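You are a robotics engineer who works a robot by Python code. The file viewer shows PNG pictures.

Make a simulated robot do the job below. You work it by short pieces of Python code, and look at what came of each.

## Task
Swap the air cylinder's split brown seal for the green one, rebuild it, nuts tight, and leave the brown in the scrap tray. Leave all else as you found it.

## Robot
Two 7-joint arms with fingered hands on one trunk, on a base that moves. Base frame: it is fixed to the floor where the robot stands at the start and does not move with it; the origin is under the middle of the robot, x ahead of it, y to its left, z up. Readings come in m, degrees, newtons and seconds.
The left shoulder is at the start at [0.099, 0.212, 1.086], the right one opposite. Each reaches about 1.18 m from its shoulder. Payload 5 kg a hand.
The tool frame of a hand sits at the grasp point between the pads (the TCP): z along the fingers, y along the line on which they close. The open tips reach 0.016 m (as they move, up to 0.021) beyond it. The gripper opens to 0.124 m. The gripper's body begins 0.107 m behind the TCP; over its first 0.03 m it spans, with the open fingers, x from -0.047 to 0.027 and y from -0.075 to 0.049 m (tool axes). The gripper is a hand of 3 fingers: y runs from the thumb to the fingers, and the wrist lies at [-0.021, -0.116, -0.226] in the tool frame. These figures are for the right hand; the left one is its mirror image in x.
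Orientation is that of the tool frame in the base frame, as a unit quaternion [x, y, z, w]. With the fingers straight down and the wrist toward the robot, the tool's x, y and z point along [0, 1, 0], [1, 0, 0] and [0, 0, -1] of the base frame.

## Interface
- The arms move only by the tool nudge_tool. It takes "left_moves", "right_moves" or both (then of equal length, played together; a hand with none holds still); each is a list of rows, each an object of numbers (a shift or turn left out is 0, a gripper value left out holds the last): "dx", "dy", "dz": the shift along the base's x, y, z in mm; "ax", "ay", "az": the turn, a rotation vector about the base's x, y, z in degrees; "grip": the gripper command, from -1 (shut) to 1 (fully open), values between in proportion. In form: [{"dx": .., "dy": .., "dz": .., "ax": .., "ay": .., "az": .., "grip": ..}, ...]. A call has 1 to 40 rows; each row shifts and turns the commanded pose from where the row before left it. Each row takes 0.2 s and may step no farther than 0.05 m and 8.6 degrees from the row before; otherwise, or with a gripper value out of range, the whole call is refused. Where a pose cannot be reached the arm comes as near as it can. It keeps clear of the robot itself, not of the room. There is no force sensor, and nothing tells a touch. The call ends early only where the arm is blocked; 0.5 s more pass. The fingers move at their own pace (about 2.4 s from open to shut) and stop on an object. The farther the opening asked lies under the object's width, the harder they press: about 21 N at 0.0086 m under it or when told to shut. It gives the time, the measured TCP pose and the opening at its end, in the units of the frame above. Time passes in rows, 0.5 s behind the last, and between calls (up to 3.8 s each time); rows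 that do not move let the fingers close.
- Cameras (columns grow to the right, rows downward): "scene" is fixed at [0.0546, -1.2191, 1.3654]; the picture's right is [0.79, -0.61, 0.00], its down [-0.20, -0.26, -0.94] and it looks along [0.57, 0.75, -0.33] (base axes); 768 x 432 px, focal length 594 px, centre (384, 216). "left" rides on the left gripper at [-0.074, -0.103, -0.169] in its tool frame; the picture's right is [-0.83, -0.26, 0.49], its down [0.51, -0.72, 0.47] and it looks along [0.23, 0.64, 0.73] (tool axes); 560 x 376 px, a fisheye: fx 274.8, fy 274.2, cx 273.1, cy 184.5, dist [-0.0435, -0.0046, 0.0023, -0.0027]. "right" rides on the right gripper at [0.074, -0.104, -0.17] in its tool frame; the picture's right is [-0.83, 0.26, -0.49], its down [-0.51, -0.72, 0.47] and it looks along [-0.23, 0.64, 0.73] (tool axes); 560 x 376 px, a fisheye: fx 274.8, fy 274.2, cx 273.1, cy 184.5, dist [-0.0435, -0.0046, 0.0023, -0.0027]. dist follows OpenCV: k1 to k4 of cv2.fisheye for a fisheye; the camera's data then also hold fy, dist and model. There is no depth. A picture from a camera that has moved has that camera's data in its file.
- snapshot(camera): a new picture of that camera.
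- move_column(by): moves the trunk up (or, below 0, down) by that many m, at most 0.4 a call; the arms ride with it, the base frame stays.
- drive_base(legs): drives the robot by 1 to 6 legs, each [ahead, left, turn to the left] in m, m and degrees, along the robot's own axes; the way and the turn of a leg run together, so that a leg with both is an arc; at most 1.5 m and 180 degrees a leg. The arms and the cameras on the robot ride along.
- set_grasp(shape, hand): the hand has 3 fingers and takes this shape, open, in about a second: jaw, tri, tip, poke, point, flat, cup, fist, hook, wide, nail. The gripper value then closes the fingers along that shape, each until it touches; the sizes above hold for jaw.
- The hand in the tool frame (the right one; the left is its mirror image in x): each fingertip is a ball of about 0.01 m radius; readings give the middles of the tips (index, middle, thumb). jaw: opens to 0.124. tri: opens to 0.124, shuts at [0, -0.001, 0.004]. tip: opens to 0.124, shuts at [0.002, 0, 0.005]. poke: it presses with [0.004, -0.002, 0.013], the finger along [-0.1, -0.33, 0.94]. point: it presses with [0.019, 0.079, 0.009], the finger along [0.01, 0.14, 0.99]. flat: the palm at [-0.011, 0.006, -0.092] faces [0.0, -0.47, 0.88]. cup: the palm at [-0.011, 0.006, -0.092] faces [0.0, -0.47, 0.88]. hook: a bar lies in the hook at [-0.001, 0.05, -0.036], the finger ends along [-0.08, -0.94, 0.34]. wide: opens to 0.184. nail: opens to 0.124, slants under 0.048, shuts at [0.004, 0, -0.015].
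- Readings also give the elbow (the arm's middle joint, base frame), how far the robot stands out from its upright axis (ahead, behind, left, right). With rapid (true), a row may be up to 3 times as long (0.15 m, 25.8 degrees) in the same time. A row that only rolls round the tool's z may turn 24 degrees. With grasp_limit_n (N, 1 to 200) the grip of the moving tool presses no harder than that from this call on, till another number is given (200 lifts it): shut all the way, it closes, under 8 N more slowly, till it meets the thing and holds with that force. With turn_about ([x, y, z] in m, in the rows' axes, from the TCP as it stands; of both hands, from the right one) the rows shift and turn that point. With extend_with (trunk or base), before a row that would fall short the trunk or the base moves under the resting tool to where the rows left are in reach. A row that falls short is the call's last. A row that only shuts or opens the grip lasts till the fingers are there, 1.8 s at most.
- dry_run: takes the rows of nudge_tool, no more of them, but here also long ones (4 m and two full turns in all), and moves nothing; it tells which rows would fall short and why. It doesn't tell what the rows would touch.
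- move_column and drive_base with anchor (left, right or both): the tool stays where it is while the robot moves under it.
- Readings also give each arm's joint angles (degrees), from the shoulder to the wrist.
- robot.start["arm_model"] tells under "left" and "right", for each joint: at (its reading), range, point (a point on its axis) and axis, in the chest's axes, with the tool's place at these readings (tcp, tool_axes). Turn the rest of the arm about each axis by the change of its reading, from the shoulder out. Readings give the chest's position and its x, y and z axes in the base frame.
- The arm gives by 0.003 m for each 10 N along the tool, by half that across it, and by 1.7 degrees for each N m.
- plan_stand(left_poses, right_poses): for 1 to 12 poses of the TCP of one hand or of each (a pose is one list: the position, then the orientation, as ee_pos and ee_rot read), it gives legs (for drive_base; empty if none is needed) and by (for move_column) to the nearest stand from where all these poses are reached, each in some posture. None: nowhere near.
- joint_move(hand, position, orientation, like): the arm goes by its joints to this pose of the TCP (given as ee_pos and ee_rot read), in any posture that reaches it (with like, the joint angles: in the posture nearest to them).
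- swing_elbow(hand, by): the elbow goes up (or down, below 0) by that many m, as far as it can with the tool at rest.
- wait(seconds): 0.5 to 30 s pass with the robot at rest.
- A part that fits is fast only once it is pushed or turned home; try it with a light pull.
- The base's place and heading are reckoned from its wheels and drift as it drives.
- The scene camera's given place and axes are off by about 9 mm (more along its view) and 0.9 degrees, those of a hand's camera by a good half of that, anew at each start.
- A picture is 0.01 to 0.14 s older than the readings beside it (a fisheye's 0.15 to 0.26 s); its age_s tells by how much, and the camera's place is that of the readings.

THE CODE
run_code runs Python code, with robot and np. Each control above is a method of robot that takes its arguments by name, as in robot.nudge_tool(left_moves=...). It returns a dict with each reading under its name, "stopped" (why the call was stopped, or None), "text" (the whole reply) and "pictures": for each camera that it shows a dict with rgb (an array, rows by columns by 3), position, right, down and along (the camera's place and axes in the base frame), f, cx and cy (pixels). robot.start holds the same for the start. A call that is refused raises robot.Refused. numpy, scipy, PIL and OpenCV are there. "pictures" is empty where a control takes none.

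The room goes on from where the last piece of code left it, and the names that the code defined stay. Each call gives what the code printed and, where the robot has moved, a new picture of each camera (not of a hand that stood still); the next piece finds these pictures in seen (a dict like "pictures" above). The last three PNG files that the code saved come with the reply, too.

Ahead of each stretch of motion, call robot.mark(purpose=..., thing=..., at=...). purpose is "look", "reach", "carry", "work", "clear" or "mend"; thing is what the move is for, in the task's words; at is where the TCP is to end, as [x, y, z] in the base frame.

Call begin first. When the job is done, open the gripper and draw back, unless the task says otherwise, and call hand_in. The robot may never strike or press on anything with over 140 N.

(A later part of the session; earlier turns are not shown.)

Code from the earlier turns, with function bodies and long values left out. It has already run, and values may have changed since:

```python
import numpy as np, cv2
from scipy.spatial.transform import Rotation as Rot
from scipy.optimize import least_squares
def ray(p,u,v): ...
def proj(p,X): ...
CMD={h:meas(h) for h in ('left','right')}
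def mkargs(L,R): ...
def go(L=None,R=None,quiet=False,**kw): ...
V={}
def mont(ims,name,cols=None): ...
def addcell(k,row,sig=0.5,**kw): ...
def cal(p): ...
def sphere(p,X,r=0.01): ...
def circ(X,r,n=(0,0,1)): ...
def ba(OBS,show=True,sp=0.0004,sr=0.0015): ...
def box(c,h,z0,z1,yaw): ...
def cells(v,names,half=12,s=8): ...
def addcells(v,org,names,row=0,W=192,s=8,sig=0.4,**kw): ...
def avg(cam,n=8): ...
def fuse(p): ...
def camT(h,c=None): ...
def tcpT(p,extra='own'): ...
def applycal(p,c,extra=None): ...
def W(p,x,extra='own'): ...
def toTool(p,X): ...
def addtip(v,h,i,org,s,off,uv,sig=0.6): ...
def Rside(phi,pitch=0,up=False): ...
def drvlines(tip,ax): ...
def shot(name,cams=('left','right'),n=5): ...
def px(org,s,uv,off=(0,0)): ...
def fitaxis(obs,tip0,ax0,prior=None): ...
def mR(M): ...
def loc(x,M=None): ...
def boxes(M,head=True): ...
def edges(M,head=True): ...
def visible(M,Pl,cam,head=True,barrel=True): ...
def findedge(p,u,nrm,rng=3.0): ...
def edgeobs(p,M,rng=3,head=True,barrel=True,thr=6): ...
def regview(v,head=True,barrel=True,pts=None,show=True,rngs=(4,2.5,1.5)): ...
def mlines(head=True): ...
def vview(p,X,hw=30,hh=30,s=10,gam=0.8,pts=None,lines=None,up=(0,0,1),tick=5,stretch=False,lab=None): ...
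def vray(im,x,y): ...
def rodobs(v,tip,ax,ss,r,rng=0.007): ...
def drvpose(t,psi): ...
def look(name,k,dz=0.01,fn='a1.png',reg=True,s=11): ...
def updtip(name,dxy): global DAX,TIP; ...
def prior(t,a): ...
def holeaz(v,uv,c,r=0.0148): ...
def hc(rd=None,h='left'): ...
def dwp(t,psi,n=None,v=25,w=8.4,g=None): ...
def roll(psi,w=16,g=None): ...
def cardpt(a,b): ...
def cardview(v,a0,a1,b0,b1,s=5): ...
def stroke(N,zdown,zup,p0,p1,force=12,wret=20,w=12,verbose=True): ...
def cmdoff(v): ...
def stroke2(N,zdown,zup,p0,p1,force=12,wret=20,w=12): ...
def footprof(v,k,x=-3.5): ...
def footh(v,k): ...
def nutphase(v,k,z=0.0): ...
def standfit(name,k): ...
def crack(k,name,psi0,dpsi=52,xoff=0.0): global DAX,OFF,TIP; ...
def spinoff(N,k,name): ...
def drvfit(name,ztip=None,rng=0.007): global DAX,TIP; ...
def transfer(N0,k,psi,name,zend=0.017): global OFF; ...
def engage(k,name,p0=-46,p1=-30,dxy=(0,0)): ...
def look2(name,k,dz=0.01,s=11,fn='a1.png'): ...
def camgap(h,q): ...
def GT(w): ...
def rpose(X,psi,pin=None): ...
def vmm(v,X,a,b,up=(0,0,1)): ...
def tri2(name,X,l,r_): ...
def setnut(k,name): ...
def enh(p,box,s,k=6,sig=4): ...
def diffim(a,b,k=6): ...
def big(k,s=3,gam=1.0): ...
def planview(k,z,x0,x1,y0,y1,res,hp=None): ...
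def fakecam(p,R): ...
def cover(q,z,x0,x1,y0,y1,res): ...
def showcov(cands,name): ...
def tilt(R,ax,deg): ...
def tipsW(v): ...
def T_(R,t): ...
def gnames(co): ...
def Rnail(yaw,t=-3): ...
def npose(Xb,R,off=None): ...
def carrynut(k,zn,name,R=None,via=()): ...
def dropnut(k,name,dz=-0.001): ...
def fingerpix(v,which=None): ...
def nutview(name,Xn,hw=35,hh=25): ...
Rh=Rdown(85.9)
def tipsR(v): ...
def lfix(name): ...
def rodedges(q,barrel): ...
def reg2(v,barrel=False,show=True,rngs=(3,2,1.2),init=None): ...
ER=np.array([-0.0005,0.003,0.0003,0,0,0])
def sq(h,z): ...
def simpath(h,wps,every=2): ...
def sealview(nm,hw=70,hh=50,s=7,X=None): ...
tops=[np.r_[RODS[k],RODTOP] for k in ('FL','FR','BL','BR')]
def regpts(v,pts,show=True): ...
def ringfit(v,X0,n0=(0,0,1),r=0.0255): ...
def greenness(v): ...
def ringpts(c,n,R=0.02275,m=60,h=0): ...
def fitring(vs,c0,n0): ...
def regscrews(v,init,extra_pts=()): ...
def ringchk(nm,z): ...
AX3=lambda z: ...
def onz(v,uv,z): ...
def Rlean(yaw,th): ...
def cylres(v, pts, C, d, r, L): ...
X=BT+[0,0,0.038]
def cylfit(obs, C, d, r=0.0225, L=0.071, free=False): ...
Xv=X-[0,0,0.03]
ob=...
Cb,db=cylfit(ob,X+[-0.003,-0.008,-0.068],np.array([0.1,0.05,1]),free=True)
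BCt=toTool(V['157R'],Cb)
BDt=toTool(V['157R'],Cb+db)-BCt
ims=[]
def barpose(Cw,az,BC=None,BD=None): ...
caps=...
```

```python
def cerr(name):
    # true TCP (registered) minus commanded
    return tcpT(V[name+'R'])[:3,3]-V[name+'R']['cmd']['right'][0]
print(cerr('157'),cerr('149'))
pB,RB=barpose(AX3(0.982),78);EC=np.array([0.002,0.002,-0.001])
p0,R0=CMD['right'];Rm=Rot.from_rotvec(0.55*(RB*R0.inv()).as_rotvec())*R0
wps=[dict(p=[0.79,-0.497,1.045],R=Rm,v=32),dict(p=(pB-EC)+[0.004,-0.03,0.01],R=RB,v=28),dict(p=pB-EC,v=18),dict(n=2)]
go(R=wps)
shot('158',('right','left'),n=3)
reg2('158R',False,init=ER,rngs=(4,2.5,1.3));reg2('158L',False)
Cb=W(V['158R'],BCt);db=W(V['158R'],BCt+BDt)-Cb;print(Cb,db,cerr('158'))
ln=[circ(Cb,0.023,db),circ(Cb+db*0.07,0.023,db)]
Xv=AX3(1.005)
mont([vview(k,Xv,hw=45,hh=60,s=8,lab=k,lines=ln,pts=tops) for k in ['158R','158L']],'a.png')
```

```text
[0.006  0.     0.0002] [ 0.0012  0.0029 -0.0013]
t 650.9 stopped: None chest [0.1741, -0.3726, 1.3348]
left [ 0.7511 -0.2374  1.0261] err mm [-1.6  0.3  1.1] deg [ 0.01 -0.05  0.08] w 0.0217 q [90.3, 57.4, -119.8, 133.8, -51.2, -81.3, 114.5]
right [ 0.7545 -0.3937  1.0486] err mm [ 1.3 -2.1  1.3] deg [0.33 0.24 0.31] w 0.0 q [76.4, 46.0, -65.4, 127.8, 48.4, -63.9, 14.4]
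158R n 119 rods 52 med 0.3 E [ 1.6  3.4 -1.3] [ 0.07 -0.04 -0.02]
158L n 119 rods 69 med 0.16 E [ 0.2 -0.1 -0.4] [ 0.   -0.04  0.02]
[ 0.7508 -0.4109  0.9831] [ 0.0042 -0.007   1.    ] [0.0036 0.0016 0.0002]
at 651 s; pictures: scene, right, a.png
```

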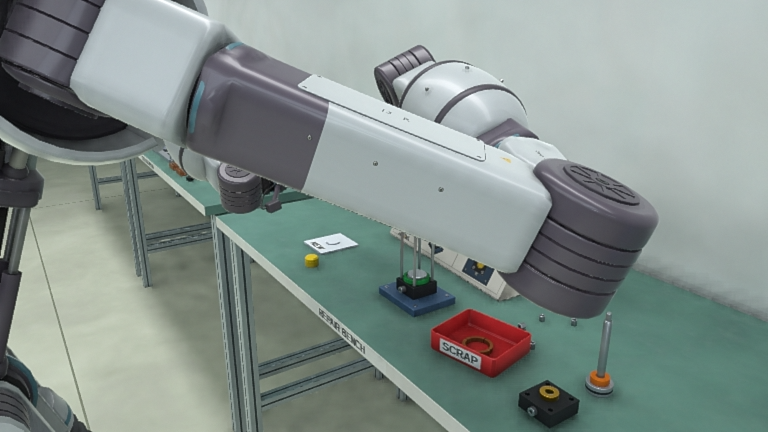

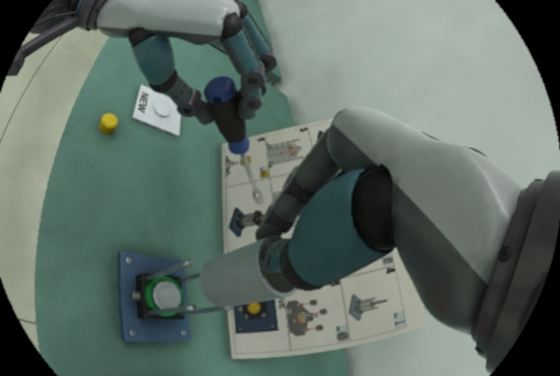

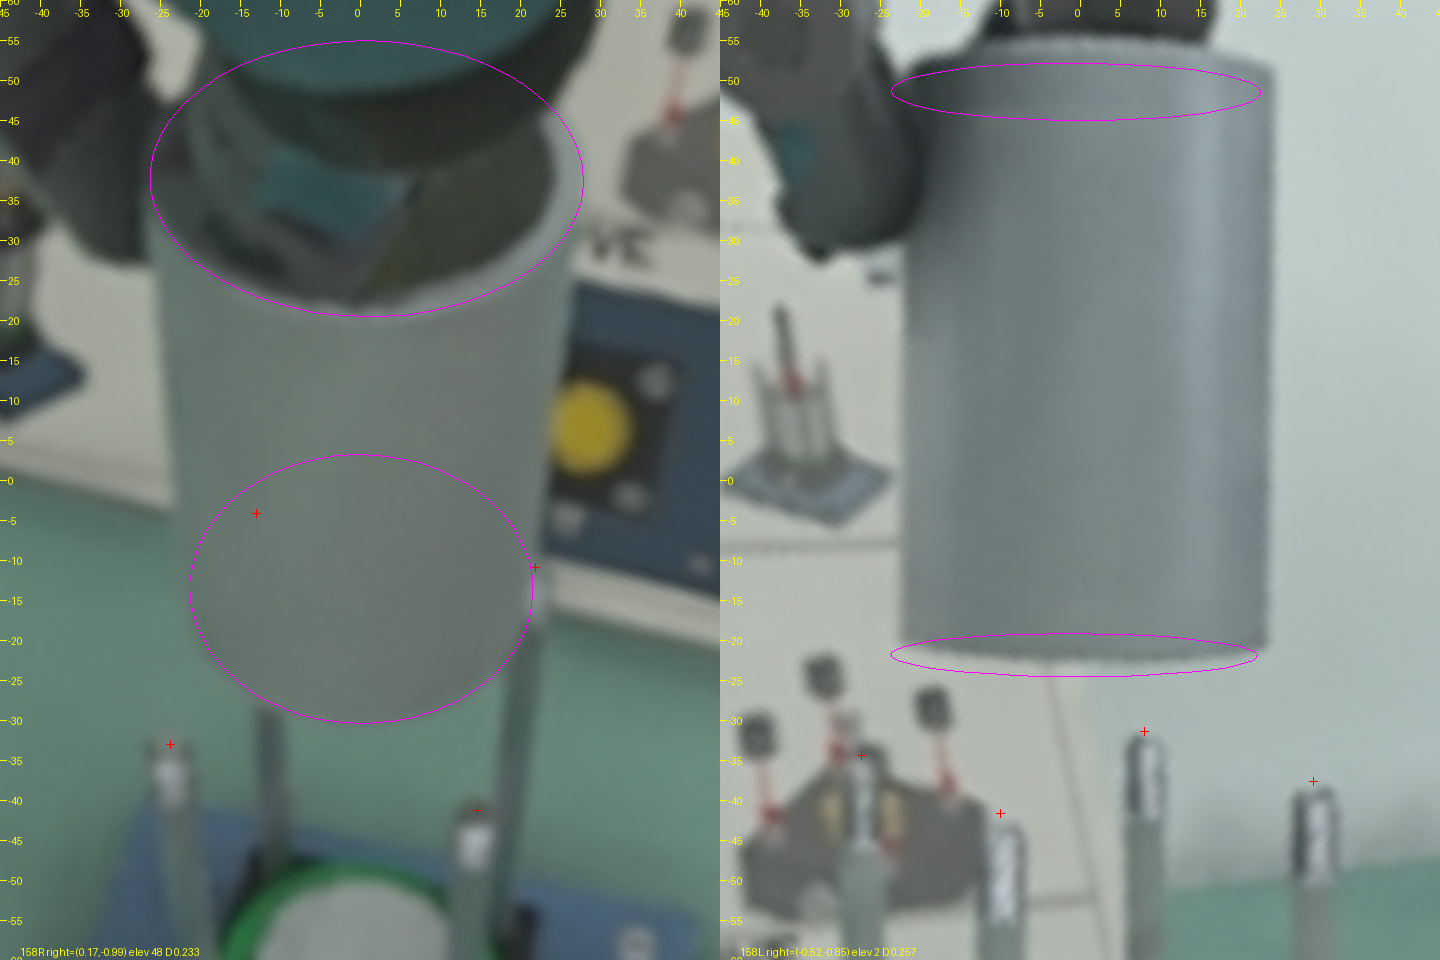

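```python
ob=[('158R',Xv,'s',a,b) for a,b in[(-26,27),(-23.3,-2),(27,24),(23.2,-5)]]+[('158R',Xv,'t',a,b) for a,b in[(1,20.2),(20,26),(28,38)]]+[('158R',Xv,'b',a,b) for a,b in[(0,-30.3),(-15,-25.5),(15,-25.5)]]
ob+=[('158L',Xv,'s',a,b) for a,b in[(-22.2,20),(-22.4,-18),(24.2,45),(23.5,-18)]]+[('158L',Xv,'t',a,b) for a,b in[(1,55.6)]]+[('158L',Xv,'b',a,b) for a,b in[(1,-22.5)]]
Cb,db=cylfit(ob,Cb+[-0.002,0,0.002],db,free=True)
BCt=toTool(V['158R'],Cb);BDt=toTool(V['158R'],Cb+db)-BCt;print(BCt,BDt)
dd=AX3(0.880)-Cb;print(dd)
dd[:2]=np.clip(dd[:2],-0.002,0.002)
go(R=[dict(d=[dd[0],dd[1],-0.012],n=1),dict(d=[0,0,dd[2]+0.012+0.01],v=20),dict(d=[0,0,-0.01],n=1),dict(n=2)])
shot('159',('right','left'),n=3)
reg2('159R',False,init=V['158R']['extra'],rngs=(3,2,1.3));reg2('159L',False)
Cb=W(V['159R'],BCt);db=W(V['159R'],BCt+BDt)-Cb;print(Cb,db,cerr('159'))
ln=[circ(Cb,0.023,db),circ(Cb+db*0.07,0.023,db),circ(AX3(0.872),0.0195)]
Xv=AX3(0.92)
mont([vview(k,Xv,hw=50,hh=75,s=8,lab=k,lines=ln,pts=tops) for k in ['159R','159L']],'a.png')
```

```text
res [-0.1  0.5  0.5  0.1 -0.2  0.2  0.   0.1 -0.1  0.3 -0.2 -0.2 -0.2  0.1
  0.  -0.2]
bottom [ 0.7492 -0.4113  0.9858] axis [-0.0159 -0.002   0.9999] r,L 0.023 0.0705
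[ 0.0109 -0.0303  0.0573] [-0.2455  0.1257 -0.9612]
[ 0.0002  0.0004 -0.1058]
t 652.8 stopped: None chest [0.1738, -0.3726, 1.3353]
left [ 0.7511 -0.2374  1.0262] err mm [-1.6  0.3  1.2] deg [ 0.01 -0.05  0.08] w 0.0217 q [90.2, 57.3, -119.9, 133.8, -51.2, -81.3, 114.5]
right [ 0.7571 -0.3941  0.9416] err mm [ 3.7 -2.9  0.1] deg [0.33 0.24 0.31] w 0.0 q [67.8, 45.8, -69.5, 123.4, 38.5, -55.8, 13.5]
159R n 94 rods 44 med 0.37 E [ 0.3  3.  -2.8] [ 0.03  0.01 -0.01]
159L n 88 rods 39 med 0.13 E [ 0.2  0.  -1.5] [ 0.01 -0.03 -0.01]
[ 0.7502 -0.4116  0.8773] [-0.0152 -0.002   0.9999] [ 0.0044  0.0009 -0.0025]
at 653 s; pictures: scene, right, a.png
```

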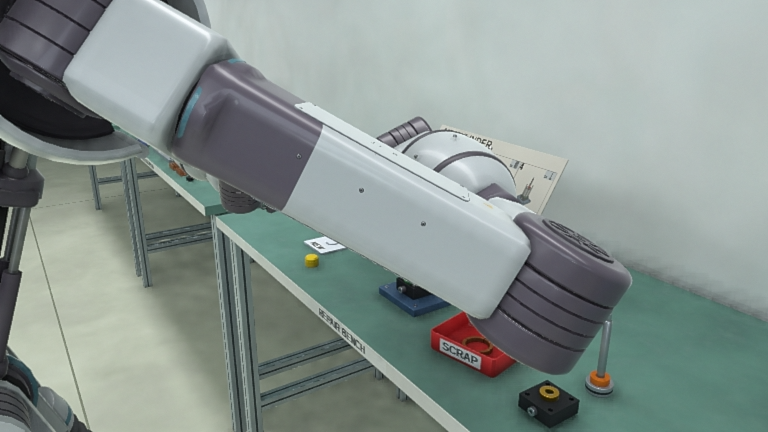

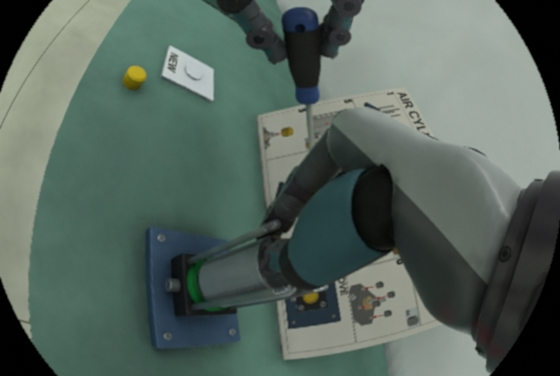

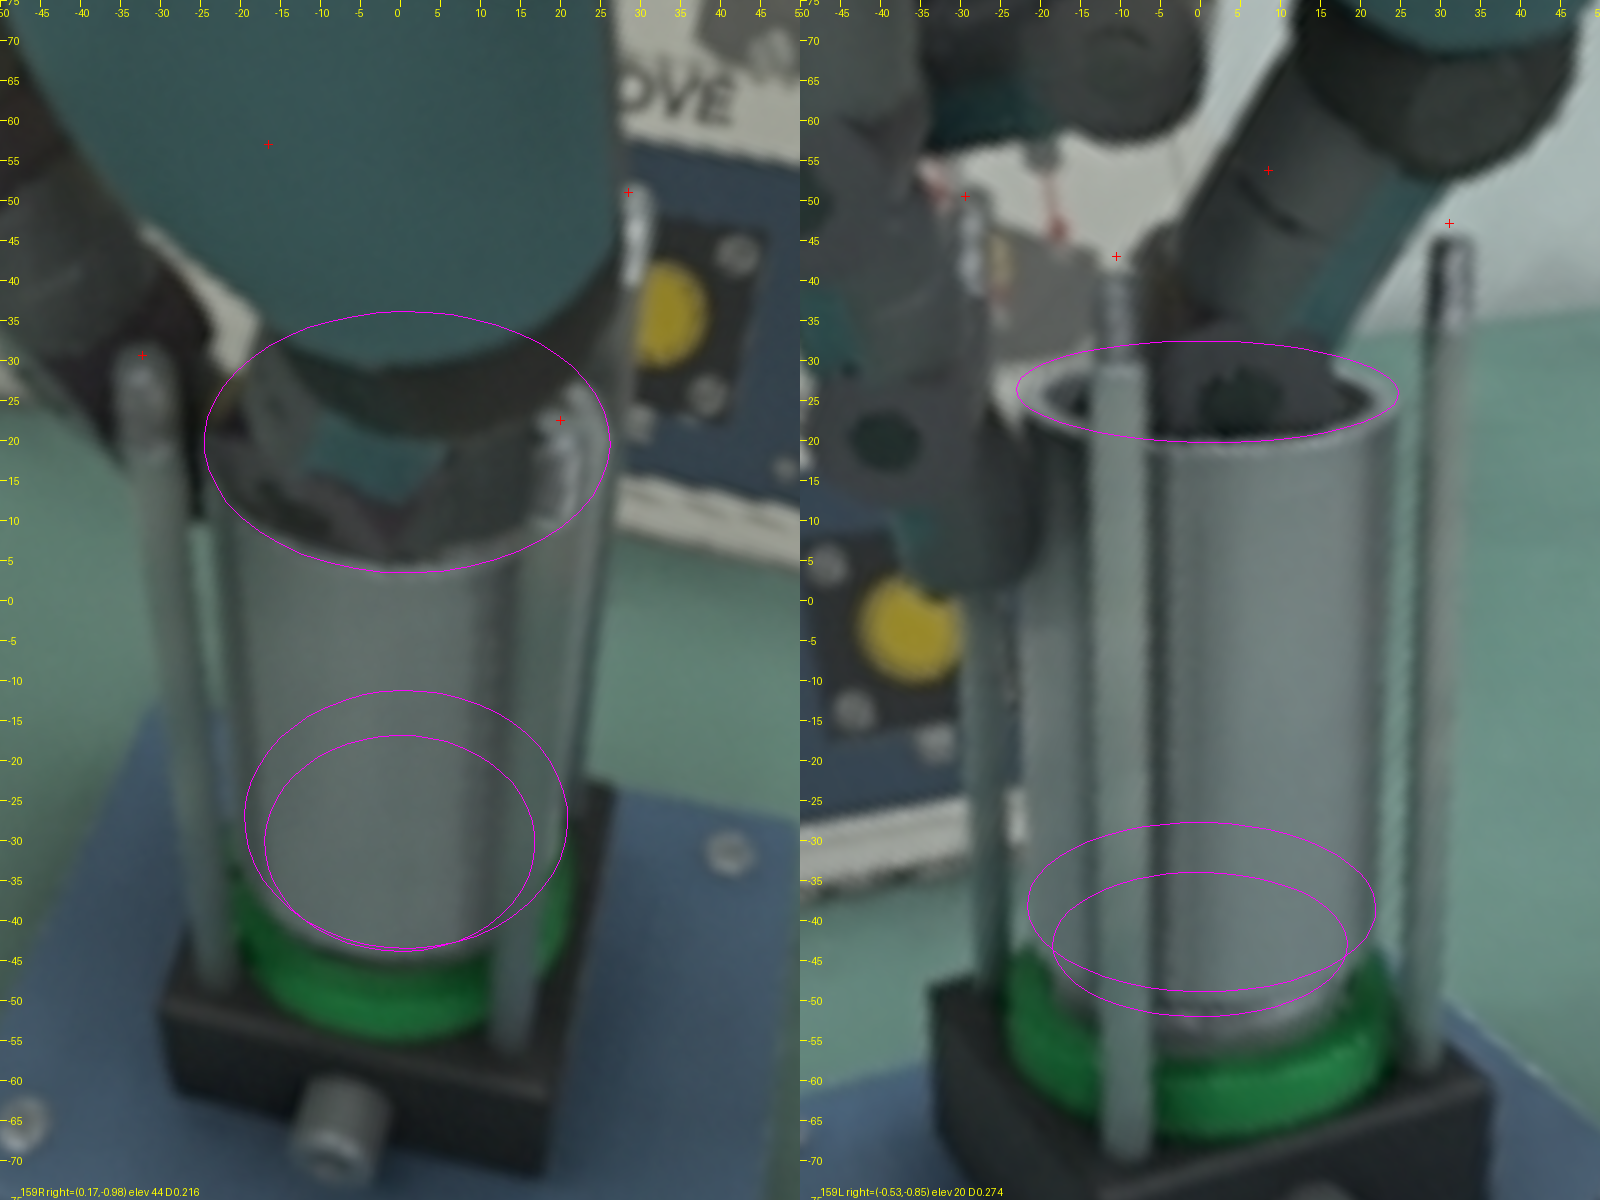

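```python
go(R=[dict(d=[-0.0008,0.0005,-0.003],n=1),dict(d=[0,0,-0.007],n=2),dict(n=2)])
shot('160',('right','left'),n=3)
reg2('160R',False,init=V['159R']['extra'],rngs=(3,2,1.3));reg2('160L',False)
Cb=W(V['160R'],BCt);db=W(V['160R'],BCt+BDt)-Cb;print(Cb,db,cerr('160'))
ln=[circ(AX3(0.865),0.023),circ(AX3(0.9355),0.023)]
mont([vview(k,Xv,hw=50,hh=75,s=8,lab=k,lines=ln,pts=tops) for k in ['160R','160L']],'a.png')
```

```text
t 653.9 stopped: None chest [0.1738, -0.3725, 1.3353]
left [ 0.7511 -0.2373  1.0261] err mm [-1.6  0.4  1.1] deg [ 0.01 -0.05  0.08] w 0.0217 q [90.2, 57.3, -119.9, 133.8, -51.2, -81.3, 114.5]
right [ 0.7567 -0.3924  0.9314] err mm [ 4.1 -1.7 -0.1] deg [0.33 0.24 0.31] w 0.0 q [66.9, 45.5, -69.7, 122.8, 37.4, -55.1, 13.4]
160R n 90 rods 37 med 0.39 E [ 1.4  2.7 -2.5] [ 0.07 -0.02 -0.05]
160L n 96 rods 44 med 0.15 E [ 0.2  0.1 -0.9] [-0.   -0.03 -0.01]
[ 0.7504 -0.4108  0.8675] [-0.016  -0.002   0.9999] [ 0.0053  0.0012 -0.0022]
at 654 s; pictures: scene, right, a.png
```

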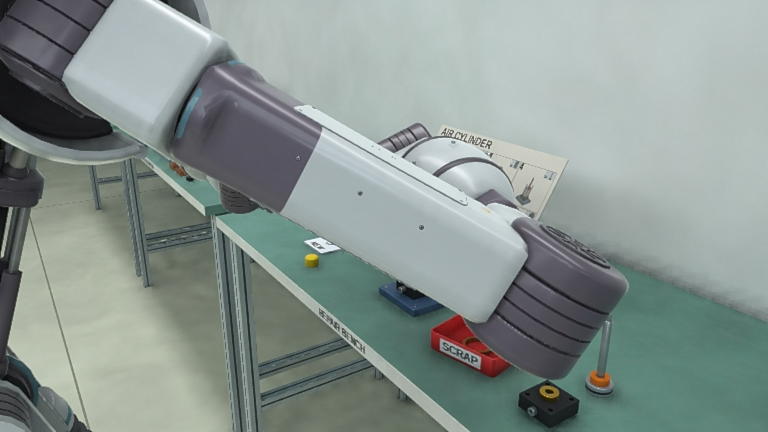

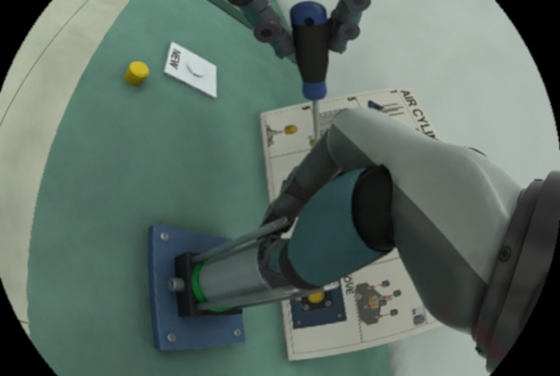

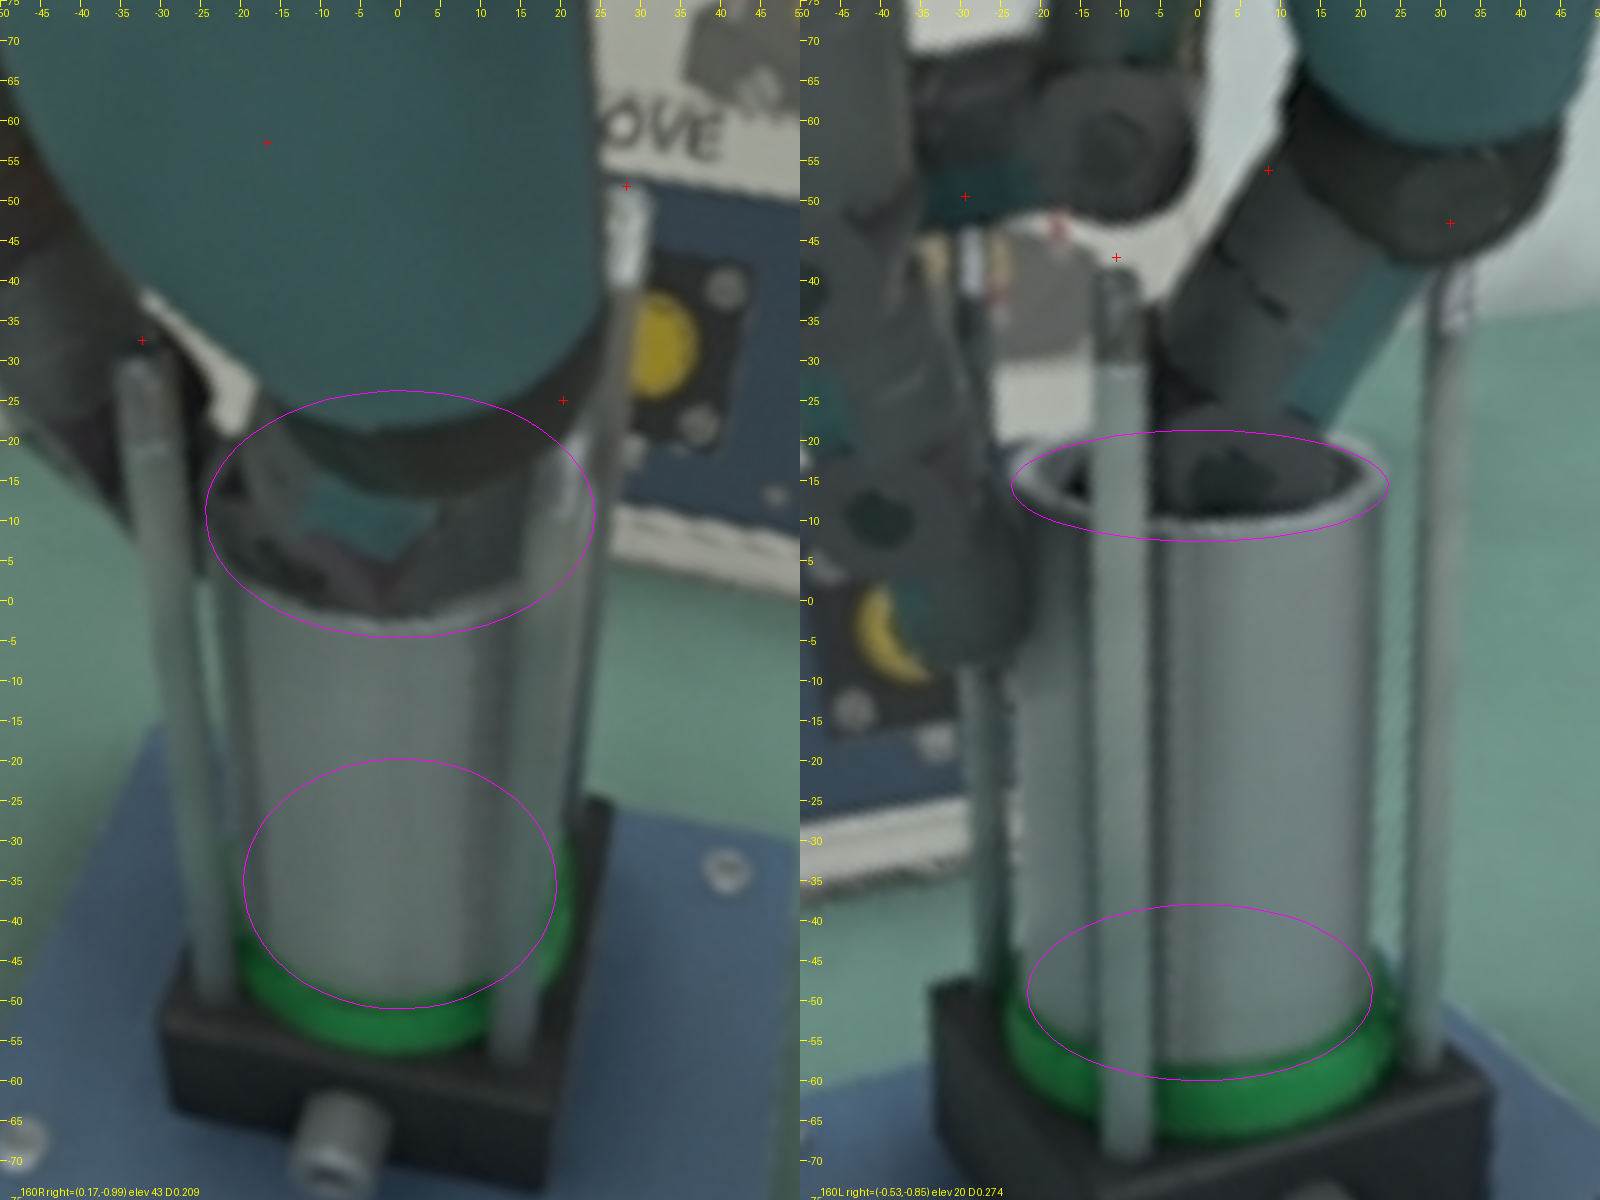

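```python
robot.mark(purpose='work',thing='barrel, press onto the seal',at=(CMD['right'][0]+[0,0,-0.004]).tolist())
go(R=[dict(d=[0,0,-0.004],n=2),dict(n=2)])
shot('161',('right','left'),n=4)
reg2('161L',False);reg2('106L',False);reg2('161R',False,init=V['160R']['extra'],rngs=(3,2,1.3))
print(cerr('161'))
mont([vview(k,AX3(0.905),hw=36,hh=60,s=8,lab=k,lines=ln) for k in ['106L','160L','161L']],'a.png')
```

```text
t 655.0 stopped: None chest [0.1735, -0.3724, 1.3372]
left [ 0.7507 -0.2373  1.0257] err mm [-2.   0.4  0.7] deg [ 0.01 -0.05  0.08] w 0.0217 q [90.2, 57.3, -119.9, 133.7, -51.2, -81.3, 114.5]
right [ 0.7555 -0.3931  0.9307] err mm [ 2.9 -2.4  3.2] deg [0.31 0.24 0.42] w 0.0 q [66.7, 45.5, -69.7, 122.8, 37.3, -55.0, 13.4]
161L n 98 rods 48 med 0.15 E [ 0.5  0.1 -1. ] [-0.01 -0.03  0.01]
106L n 102 rods 51 med 0.15 E [-0.8 -0.3 -0.5] [ 0.05 -0.04 -0.02]
161R n 87 rods 39 med 0.33 E [ 1.3  3.3 -3.9] [ 0.08  0.01 -0.02]
[ 0.0049  0.0019 -0.0003]
at 655 s; pictures: scene, a.png
```

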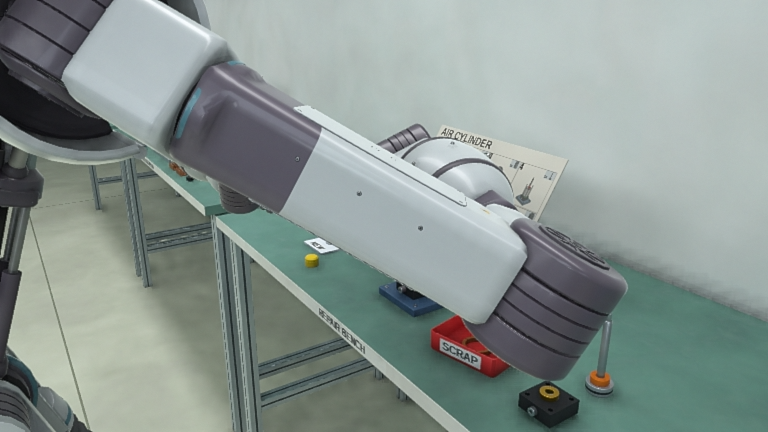

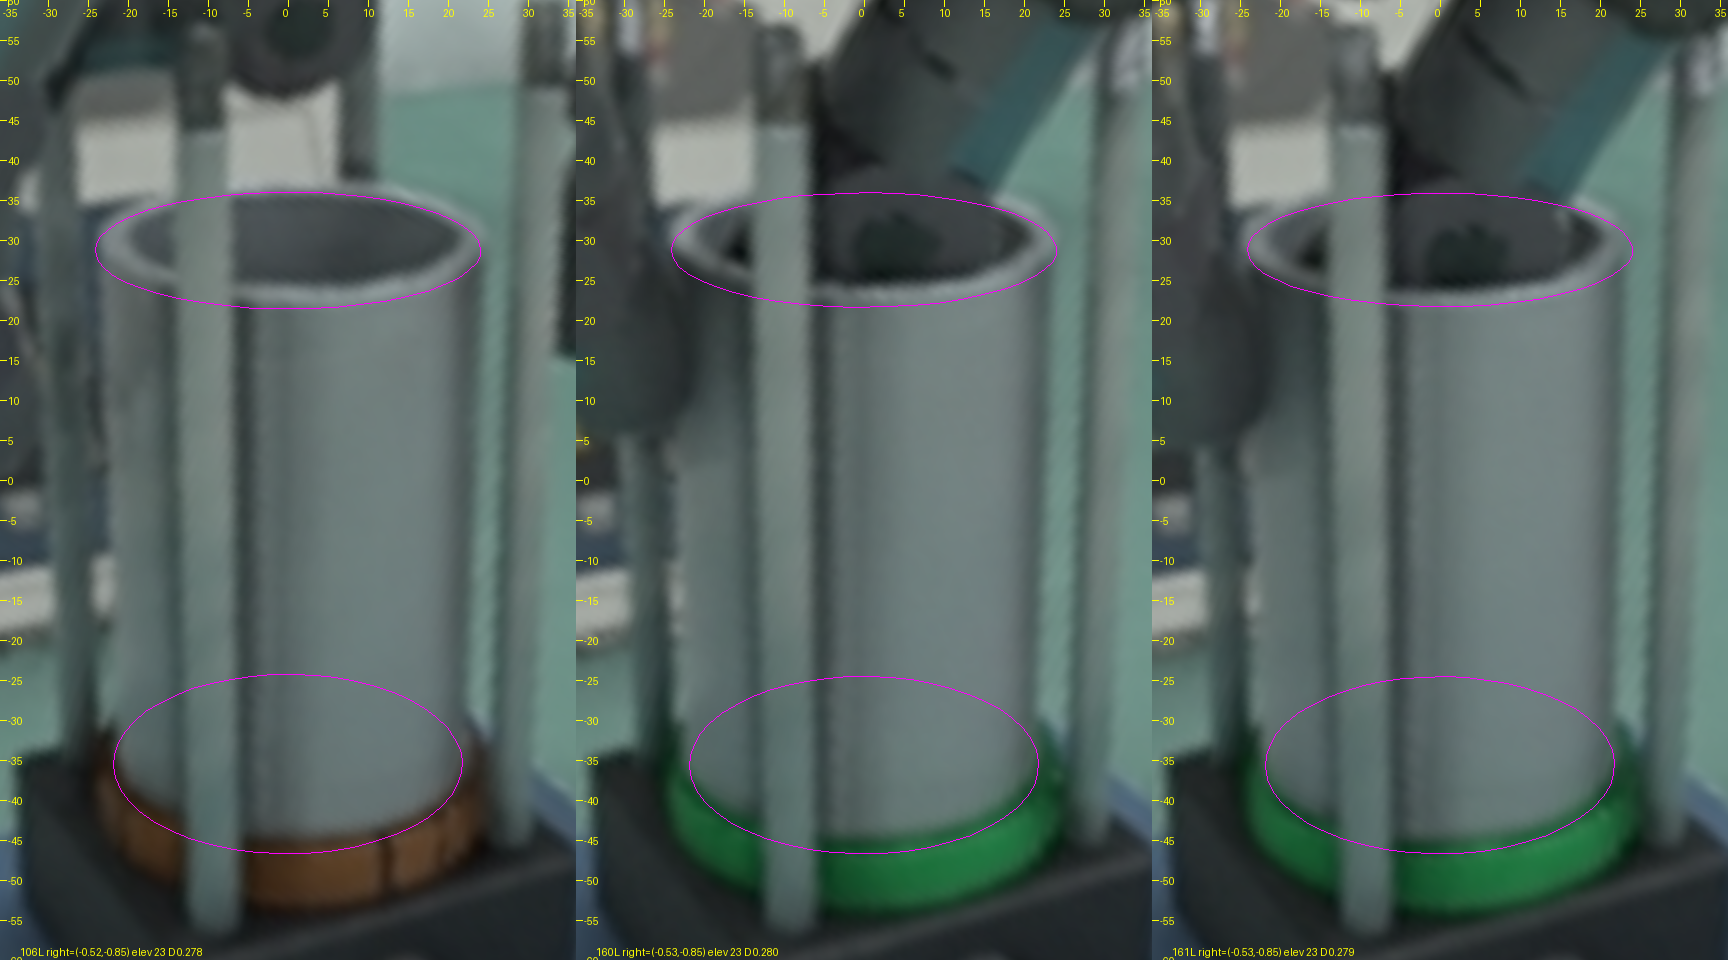

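```python
robot.mark(purpose='clear',thing='barrel',at=(CMD['right'][0]+[0,0,0.07]).tolist())
go(R=[dict(d=[0,0,0.0035],n=1),dict(n=1,g=GT(0.011)),dict(d=[0,0,0.012],n=1),dict(d=[0,0,0.055],n=2)],quiet=True)
pP=np.array([0.768,-0.807,0.9325])
robot.mark(purpose='reach',thing='piston rod',at=pP.tolist())
go(R=[dict(p=[0.76,-0.46,1.025],n=2,g=GT(0.03)),dict(p=pP+[0,0.02,0.07],R=Rh,v=45),dict(p=pP+[0,0,0.042],n=2),dict(n=1)])
shot('162',('right','left','scene'),n=5)
print(np.round(tipsR('162'),4))
Xv=np.array([0.768,-0.806,0.90])
mont([vview(k,Xv,hw=50,hh=100,s=5,lab=k,pts=tipsR('162')) for k in ['162R','162S','150S']]+[vview('162L',AX3(0.91),hw=50,hh=100,s=5,lines=ln)],'a.png')
```

```text
t 660.2 stopped: None chest [0.174, -0.3738, 1.3351]
left [ 0.7512 -0.2375  1.0262] err mm [-1.5  0.2  1.2] deg [ 0.09 -0.05 -0.06] w 0.0212 q [90.4, 57.4, -119.8, 133.9, -51.2, -81.3, 114.4]
right [ 0.7683 -0.8103  0.971 ] err mm [ 0.3 -3.3 -3.5] deg [ 0.24  0.34 -0.03] w 0.0293 q [72.8, 71.1, -61.9, 91.1, 115.4, -73.5, -75.0]
[[ 0.7688 -0.7851  0.9667]
 [ 0.7818 -0.815   1.0287]
 [ 0.768  -0.8359  0.9688]]
at 660 s; pictures: scene, right, a.png
```

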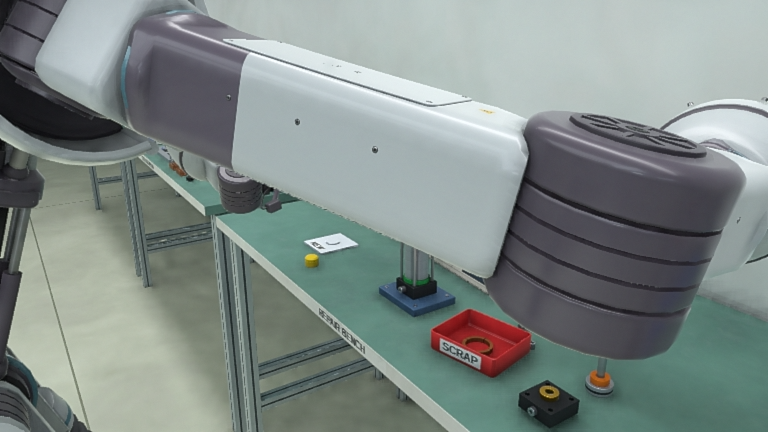

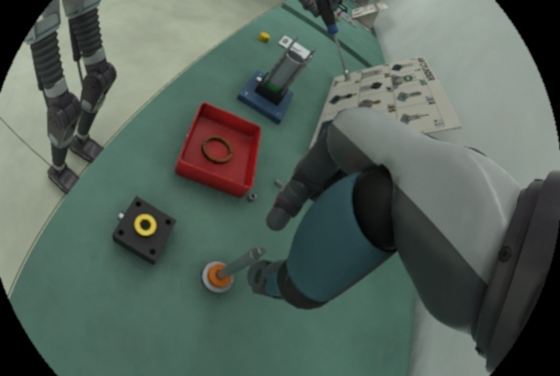

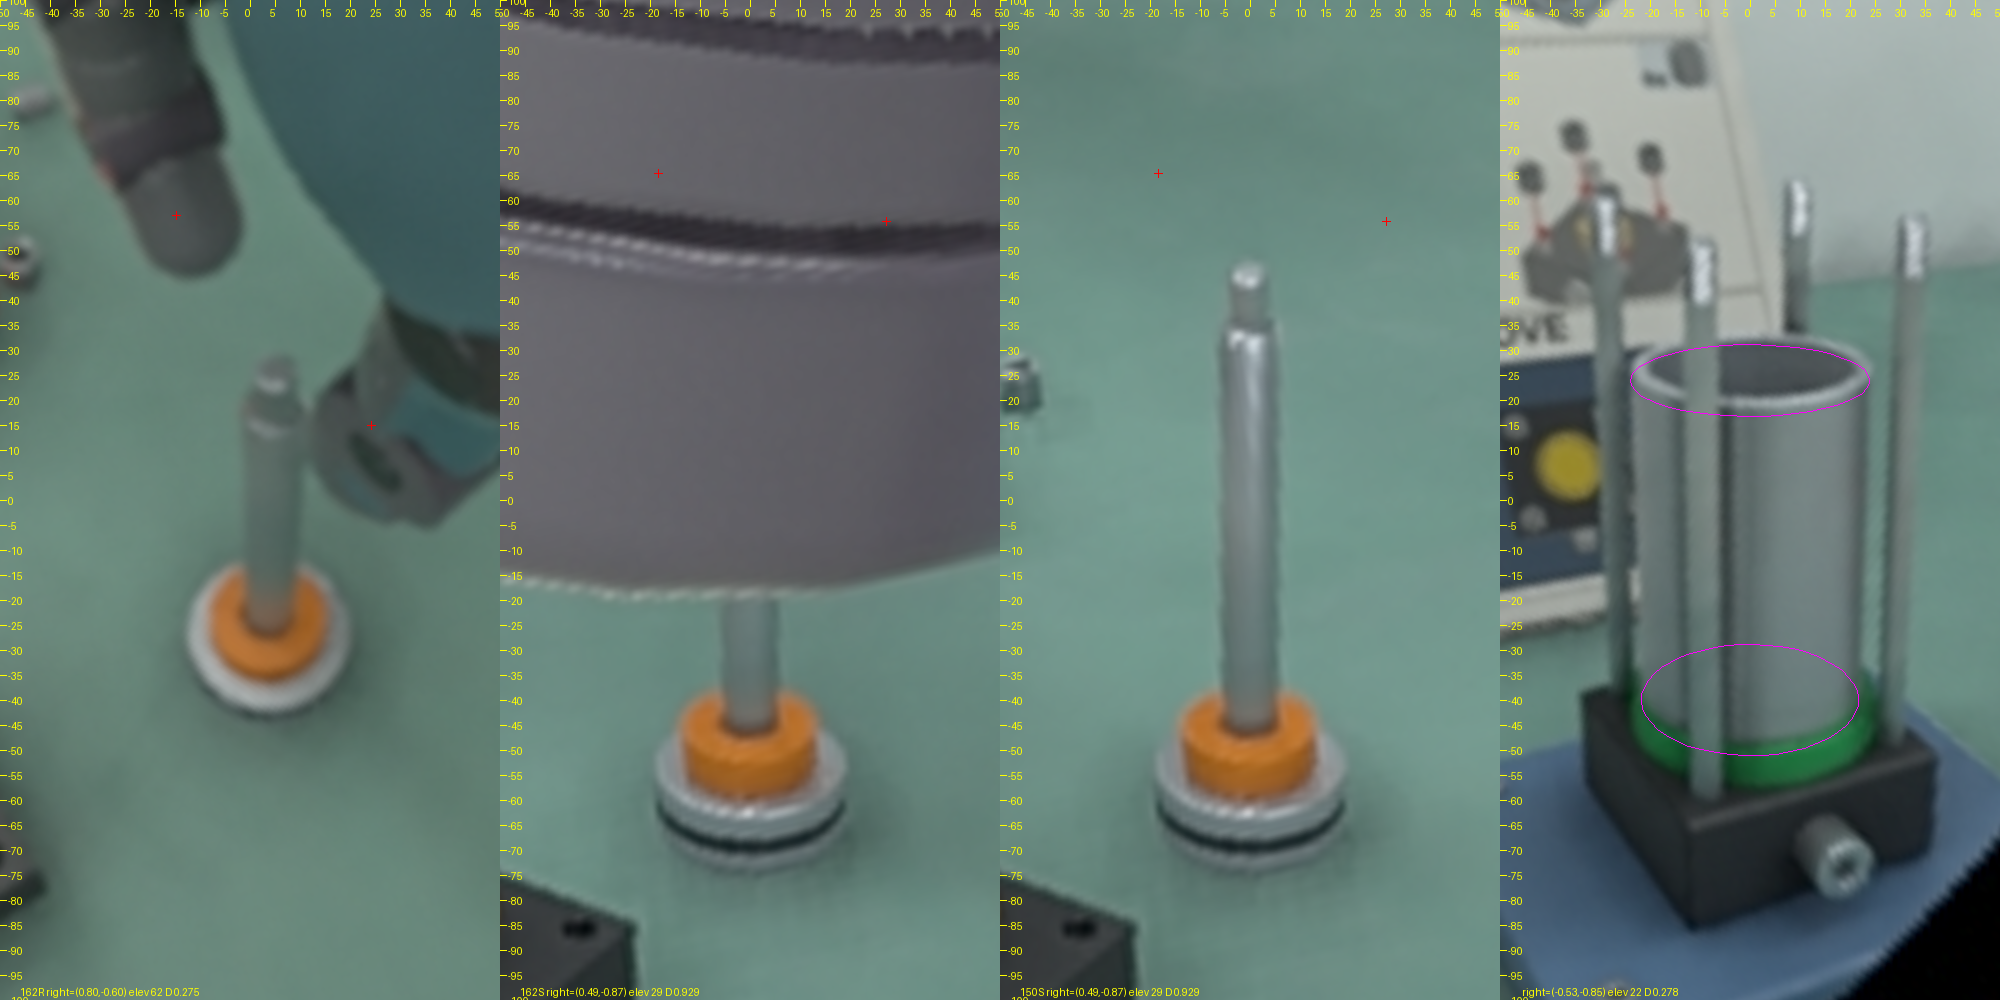

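```python
ims=[vview('162R',[0.768,-0.806,0.95],hw=22,hh=22,s=14,lab='top',tick=2),vview('162R',[0.768,-0.806,0.835],hw=28,hh=28,s=11,lab='disc',tick=2)]
ims+=[vview(k,W(V[k],[0.0017,0,0.004]),hw=22,hh=22,s=14,lab=k,tick=2,pts=tipsR(k[:-1])) for k in['99R','100R','103R','104R']]
mont(ims,'a.png',3)
```

```text
at 660 s; pictures: a.png
```

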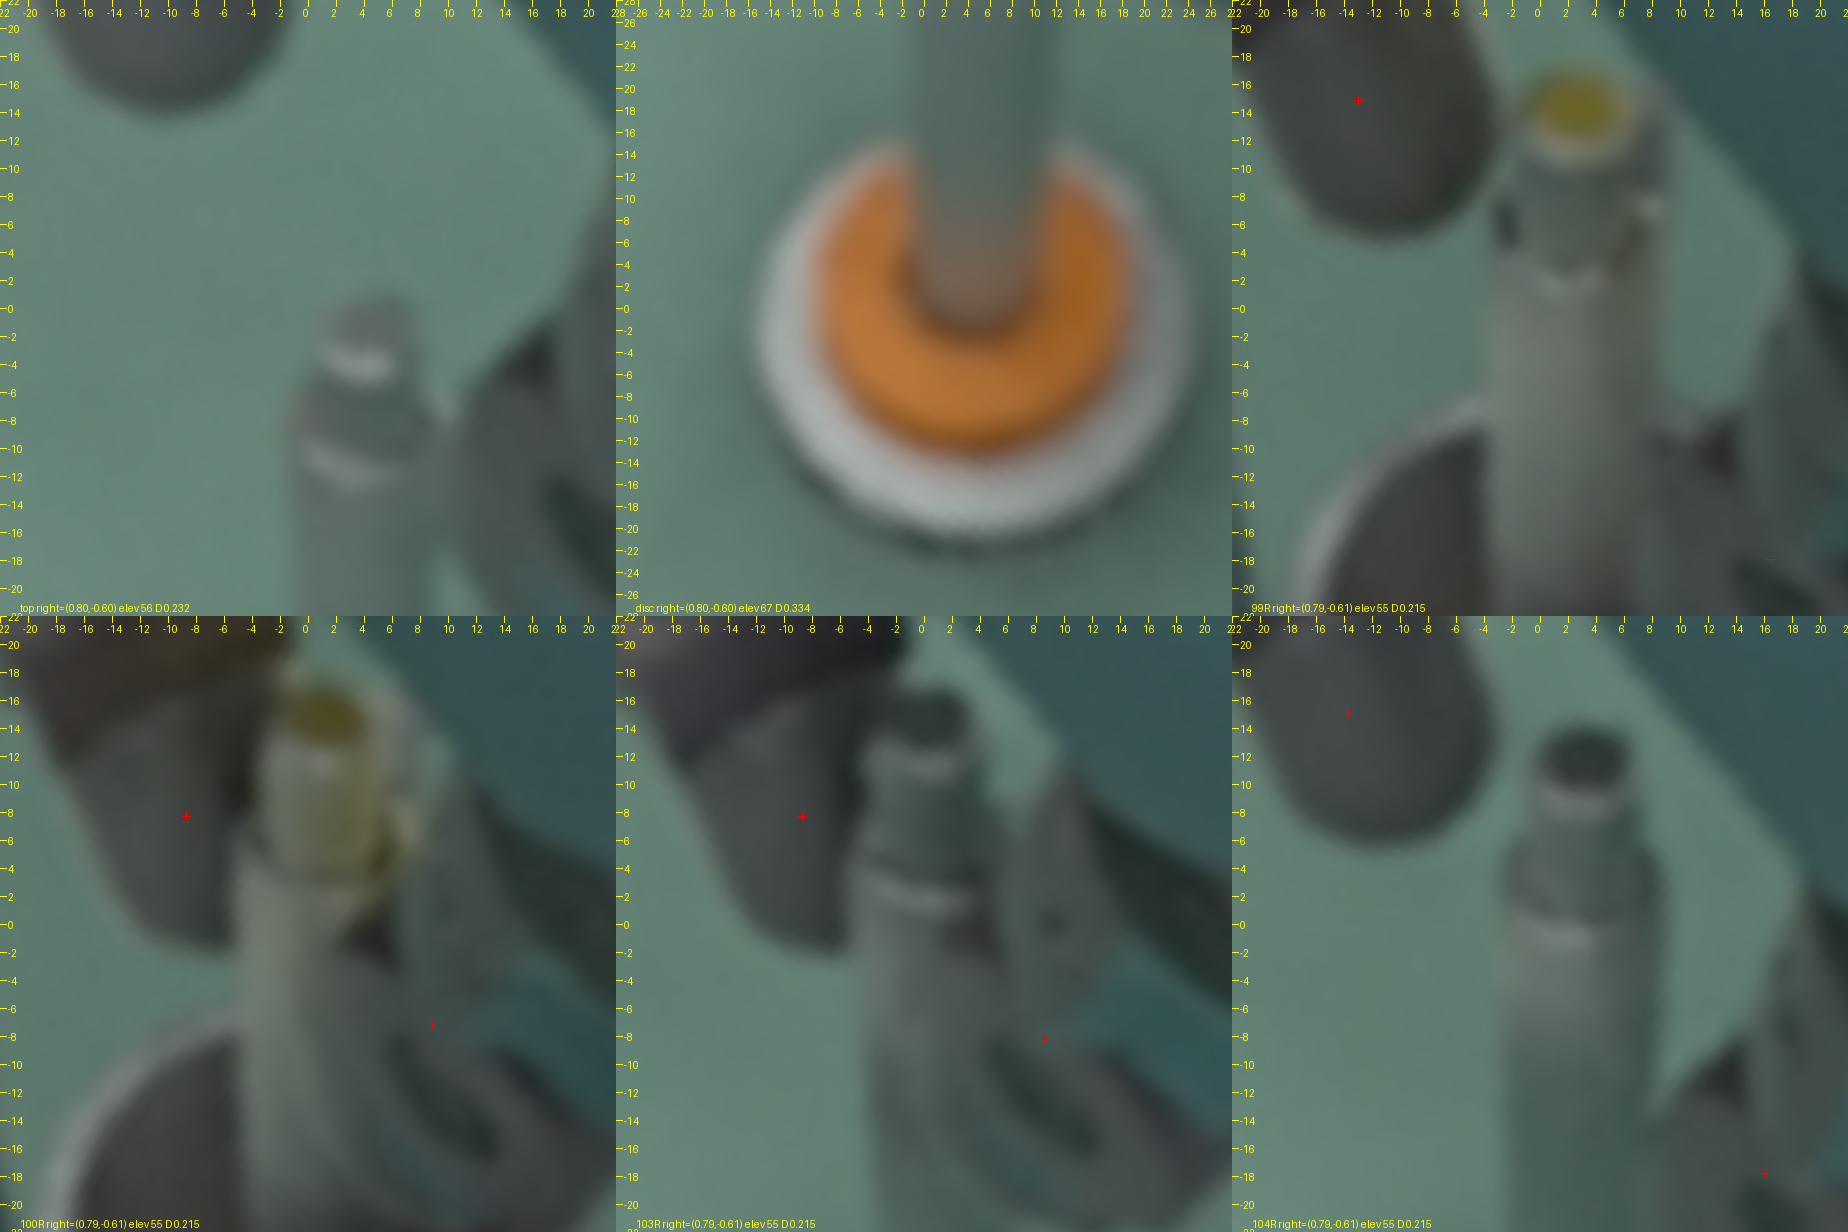

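```python
def pist(v,top,disc):
    def f(x):
        out=[]
        for (X,a,b),h in((top,0.130),(disc,0.016)):
            q,uv=vmm(v,X,a,b);out+=list(proj(q,np.array([x[0],x[1],x[2]+h]))-uv)
        return out
    s=least_squares(f,[0.77,-0.8,0.82],x_scale=1e-3);print(np.round(s.x,4),np.round(s.fun,2));return s.x
Pp=pist('162R',([0.768,-0.806,0.95],4.5,-1.8),([0.768,-0.806,0.835],4.35,-2.9))
for z0 in(0.815,0.818,0.821):
    q,uv=vmm('162R',[0.768,-0.806,0.95],4.5,-1.8);o,d=ray(q,*uv);a=o+d*(z0+0.13-o[2])/d[2]
    q,uv=vmm('162R',[0.768,-0.806,0.835],4.35,-2.9);o,d=ray(q,*uv);b=o+d*(z0+0.016-o[2])/d[2]
    print(z0,np.round(a,4),np.round(b,4))
print(tcpT(V['162R'])[:3,3],CMD['right'][0])
# gauge: 99R, true rod on AX
for k in('99R','100R'): print(k,np.round(toTool(V[k],AX3(0.98)),4),V[k].get('extra'))
```

```text
[ 0.7679 -0.8133  0.8257] [-0.02 -0.04  0.03  0.05]
0.815 [ 0.7723 -0.8079  0.945 ] [ 0.7706 -0.8098  0.831 ]
0.818 [ 0.7711 -0.8094  0.948 ] [ 0.7698 -0.8108  0.834 ]
0.821 [ 0.7699 -0.8109  0.951 ] [ 0.7691 -0.8117  0.837 ]
[ 0.7692 -0.8101  0.9719] [ 0.768  -0.807   0.9745]
99R [ 0.0001 -0.0023  0.0054] [-0.0002  0.0034 -0.      0.002  -0.0001  0.0007]
100R [0.0024 0.0014 0.005 ] None
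at 660 s; pictures: none, as the robot has not moved
```

```python
go(R=[dict(d=[0.001,-0.001,-0.022],n=1),dict(d=[0,0,-0.021],n=2),dict(n=2)])
shot('163',('right',),n=5)
ims=[vview(k,W(V[k],[0.0017,0,0.004]),hw=24,hh=24,s=12,lab=k,tick=2,pts=tipsR(k[:-1])) for k in['163R']]+[vview('163R',[0.769,-0.811,0.835],hw=28,hh=28,s=10,lab='disc',tick=2)]
mont(ims,'a.png');print(tcpT(V['163R'])[:3,3])
```

```text
t 661.3 stopped: None chest [0.1741, -0.3736, 1.3352]
left [ 0.7513 -0.2373  1.0261] err mm [-1.4  0.4  1.1] deg [ 0.01 -0.05  0.08] w 0.0212 q [90.4, 57.4, -119.8, 133.9, -51.2, -81.3, 114.4]
right [ 0.77   -0.8105  0.9322] err mm [ 1.  -2.5  0.7] deg [ 0.24  0.34 -0.03] w 0.0293 q [70.0, 69.7, -62.3, 89.3, 114.4, -71.2, -77.2]
[ 0.7705 -0.8097  0.9325]
at 661 s; pictures: scene, right, a.png
```

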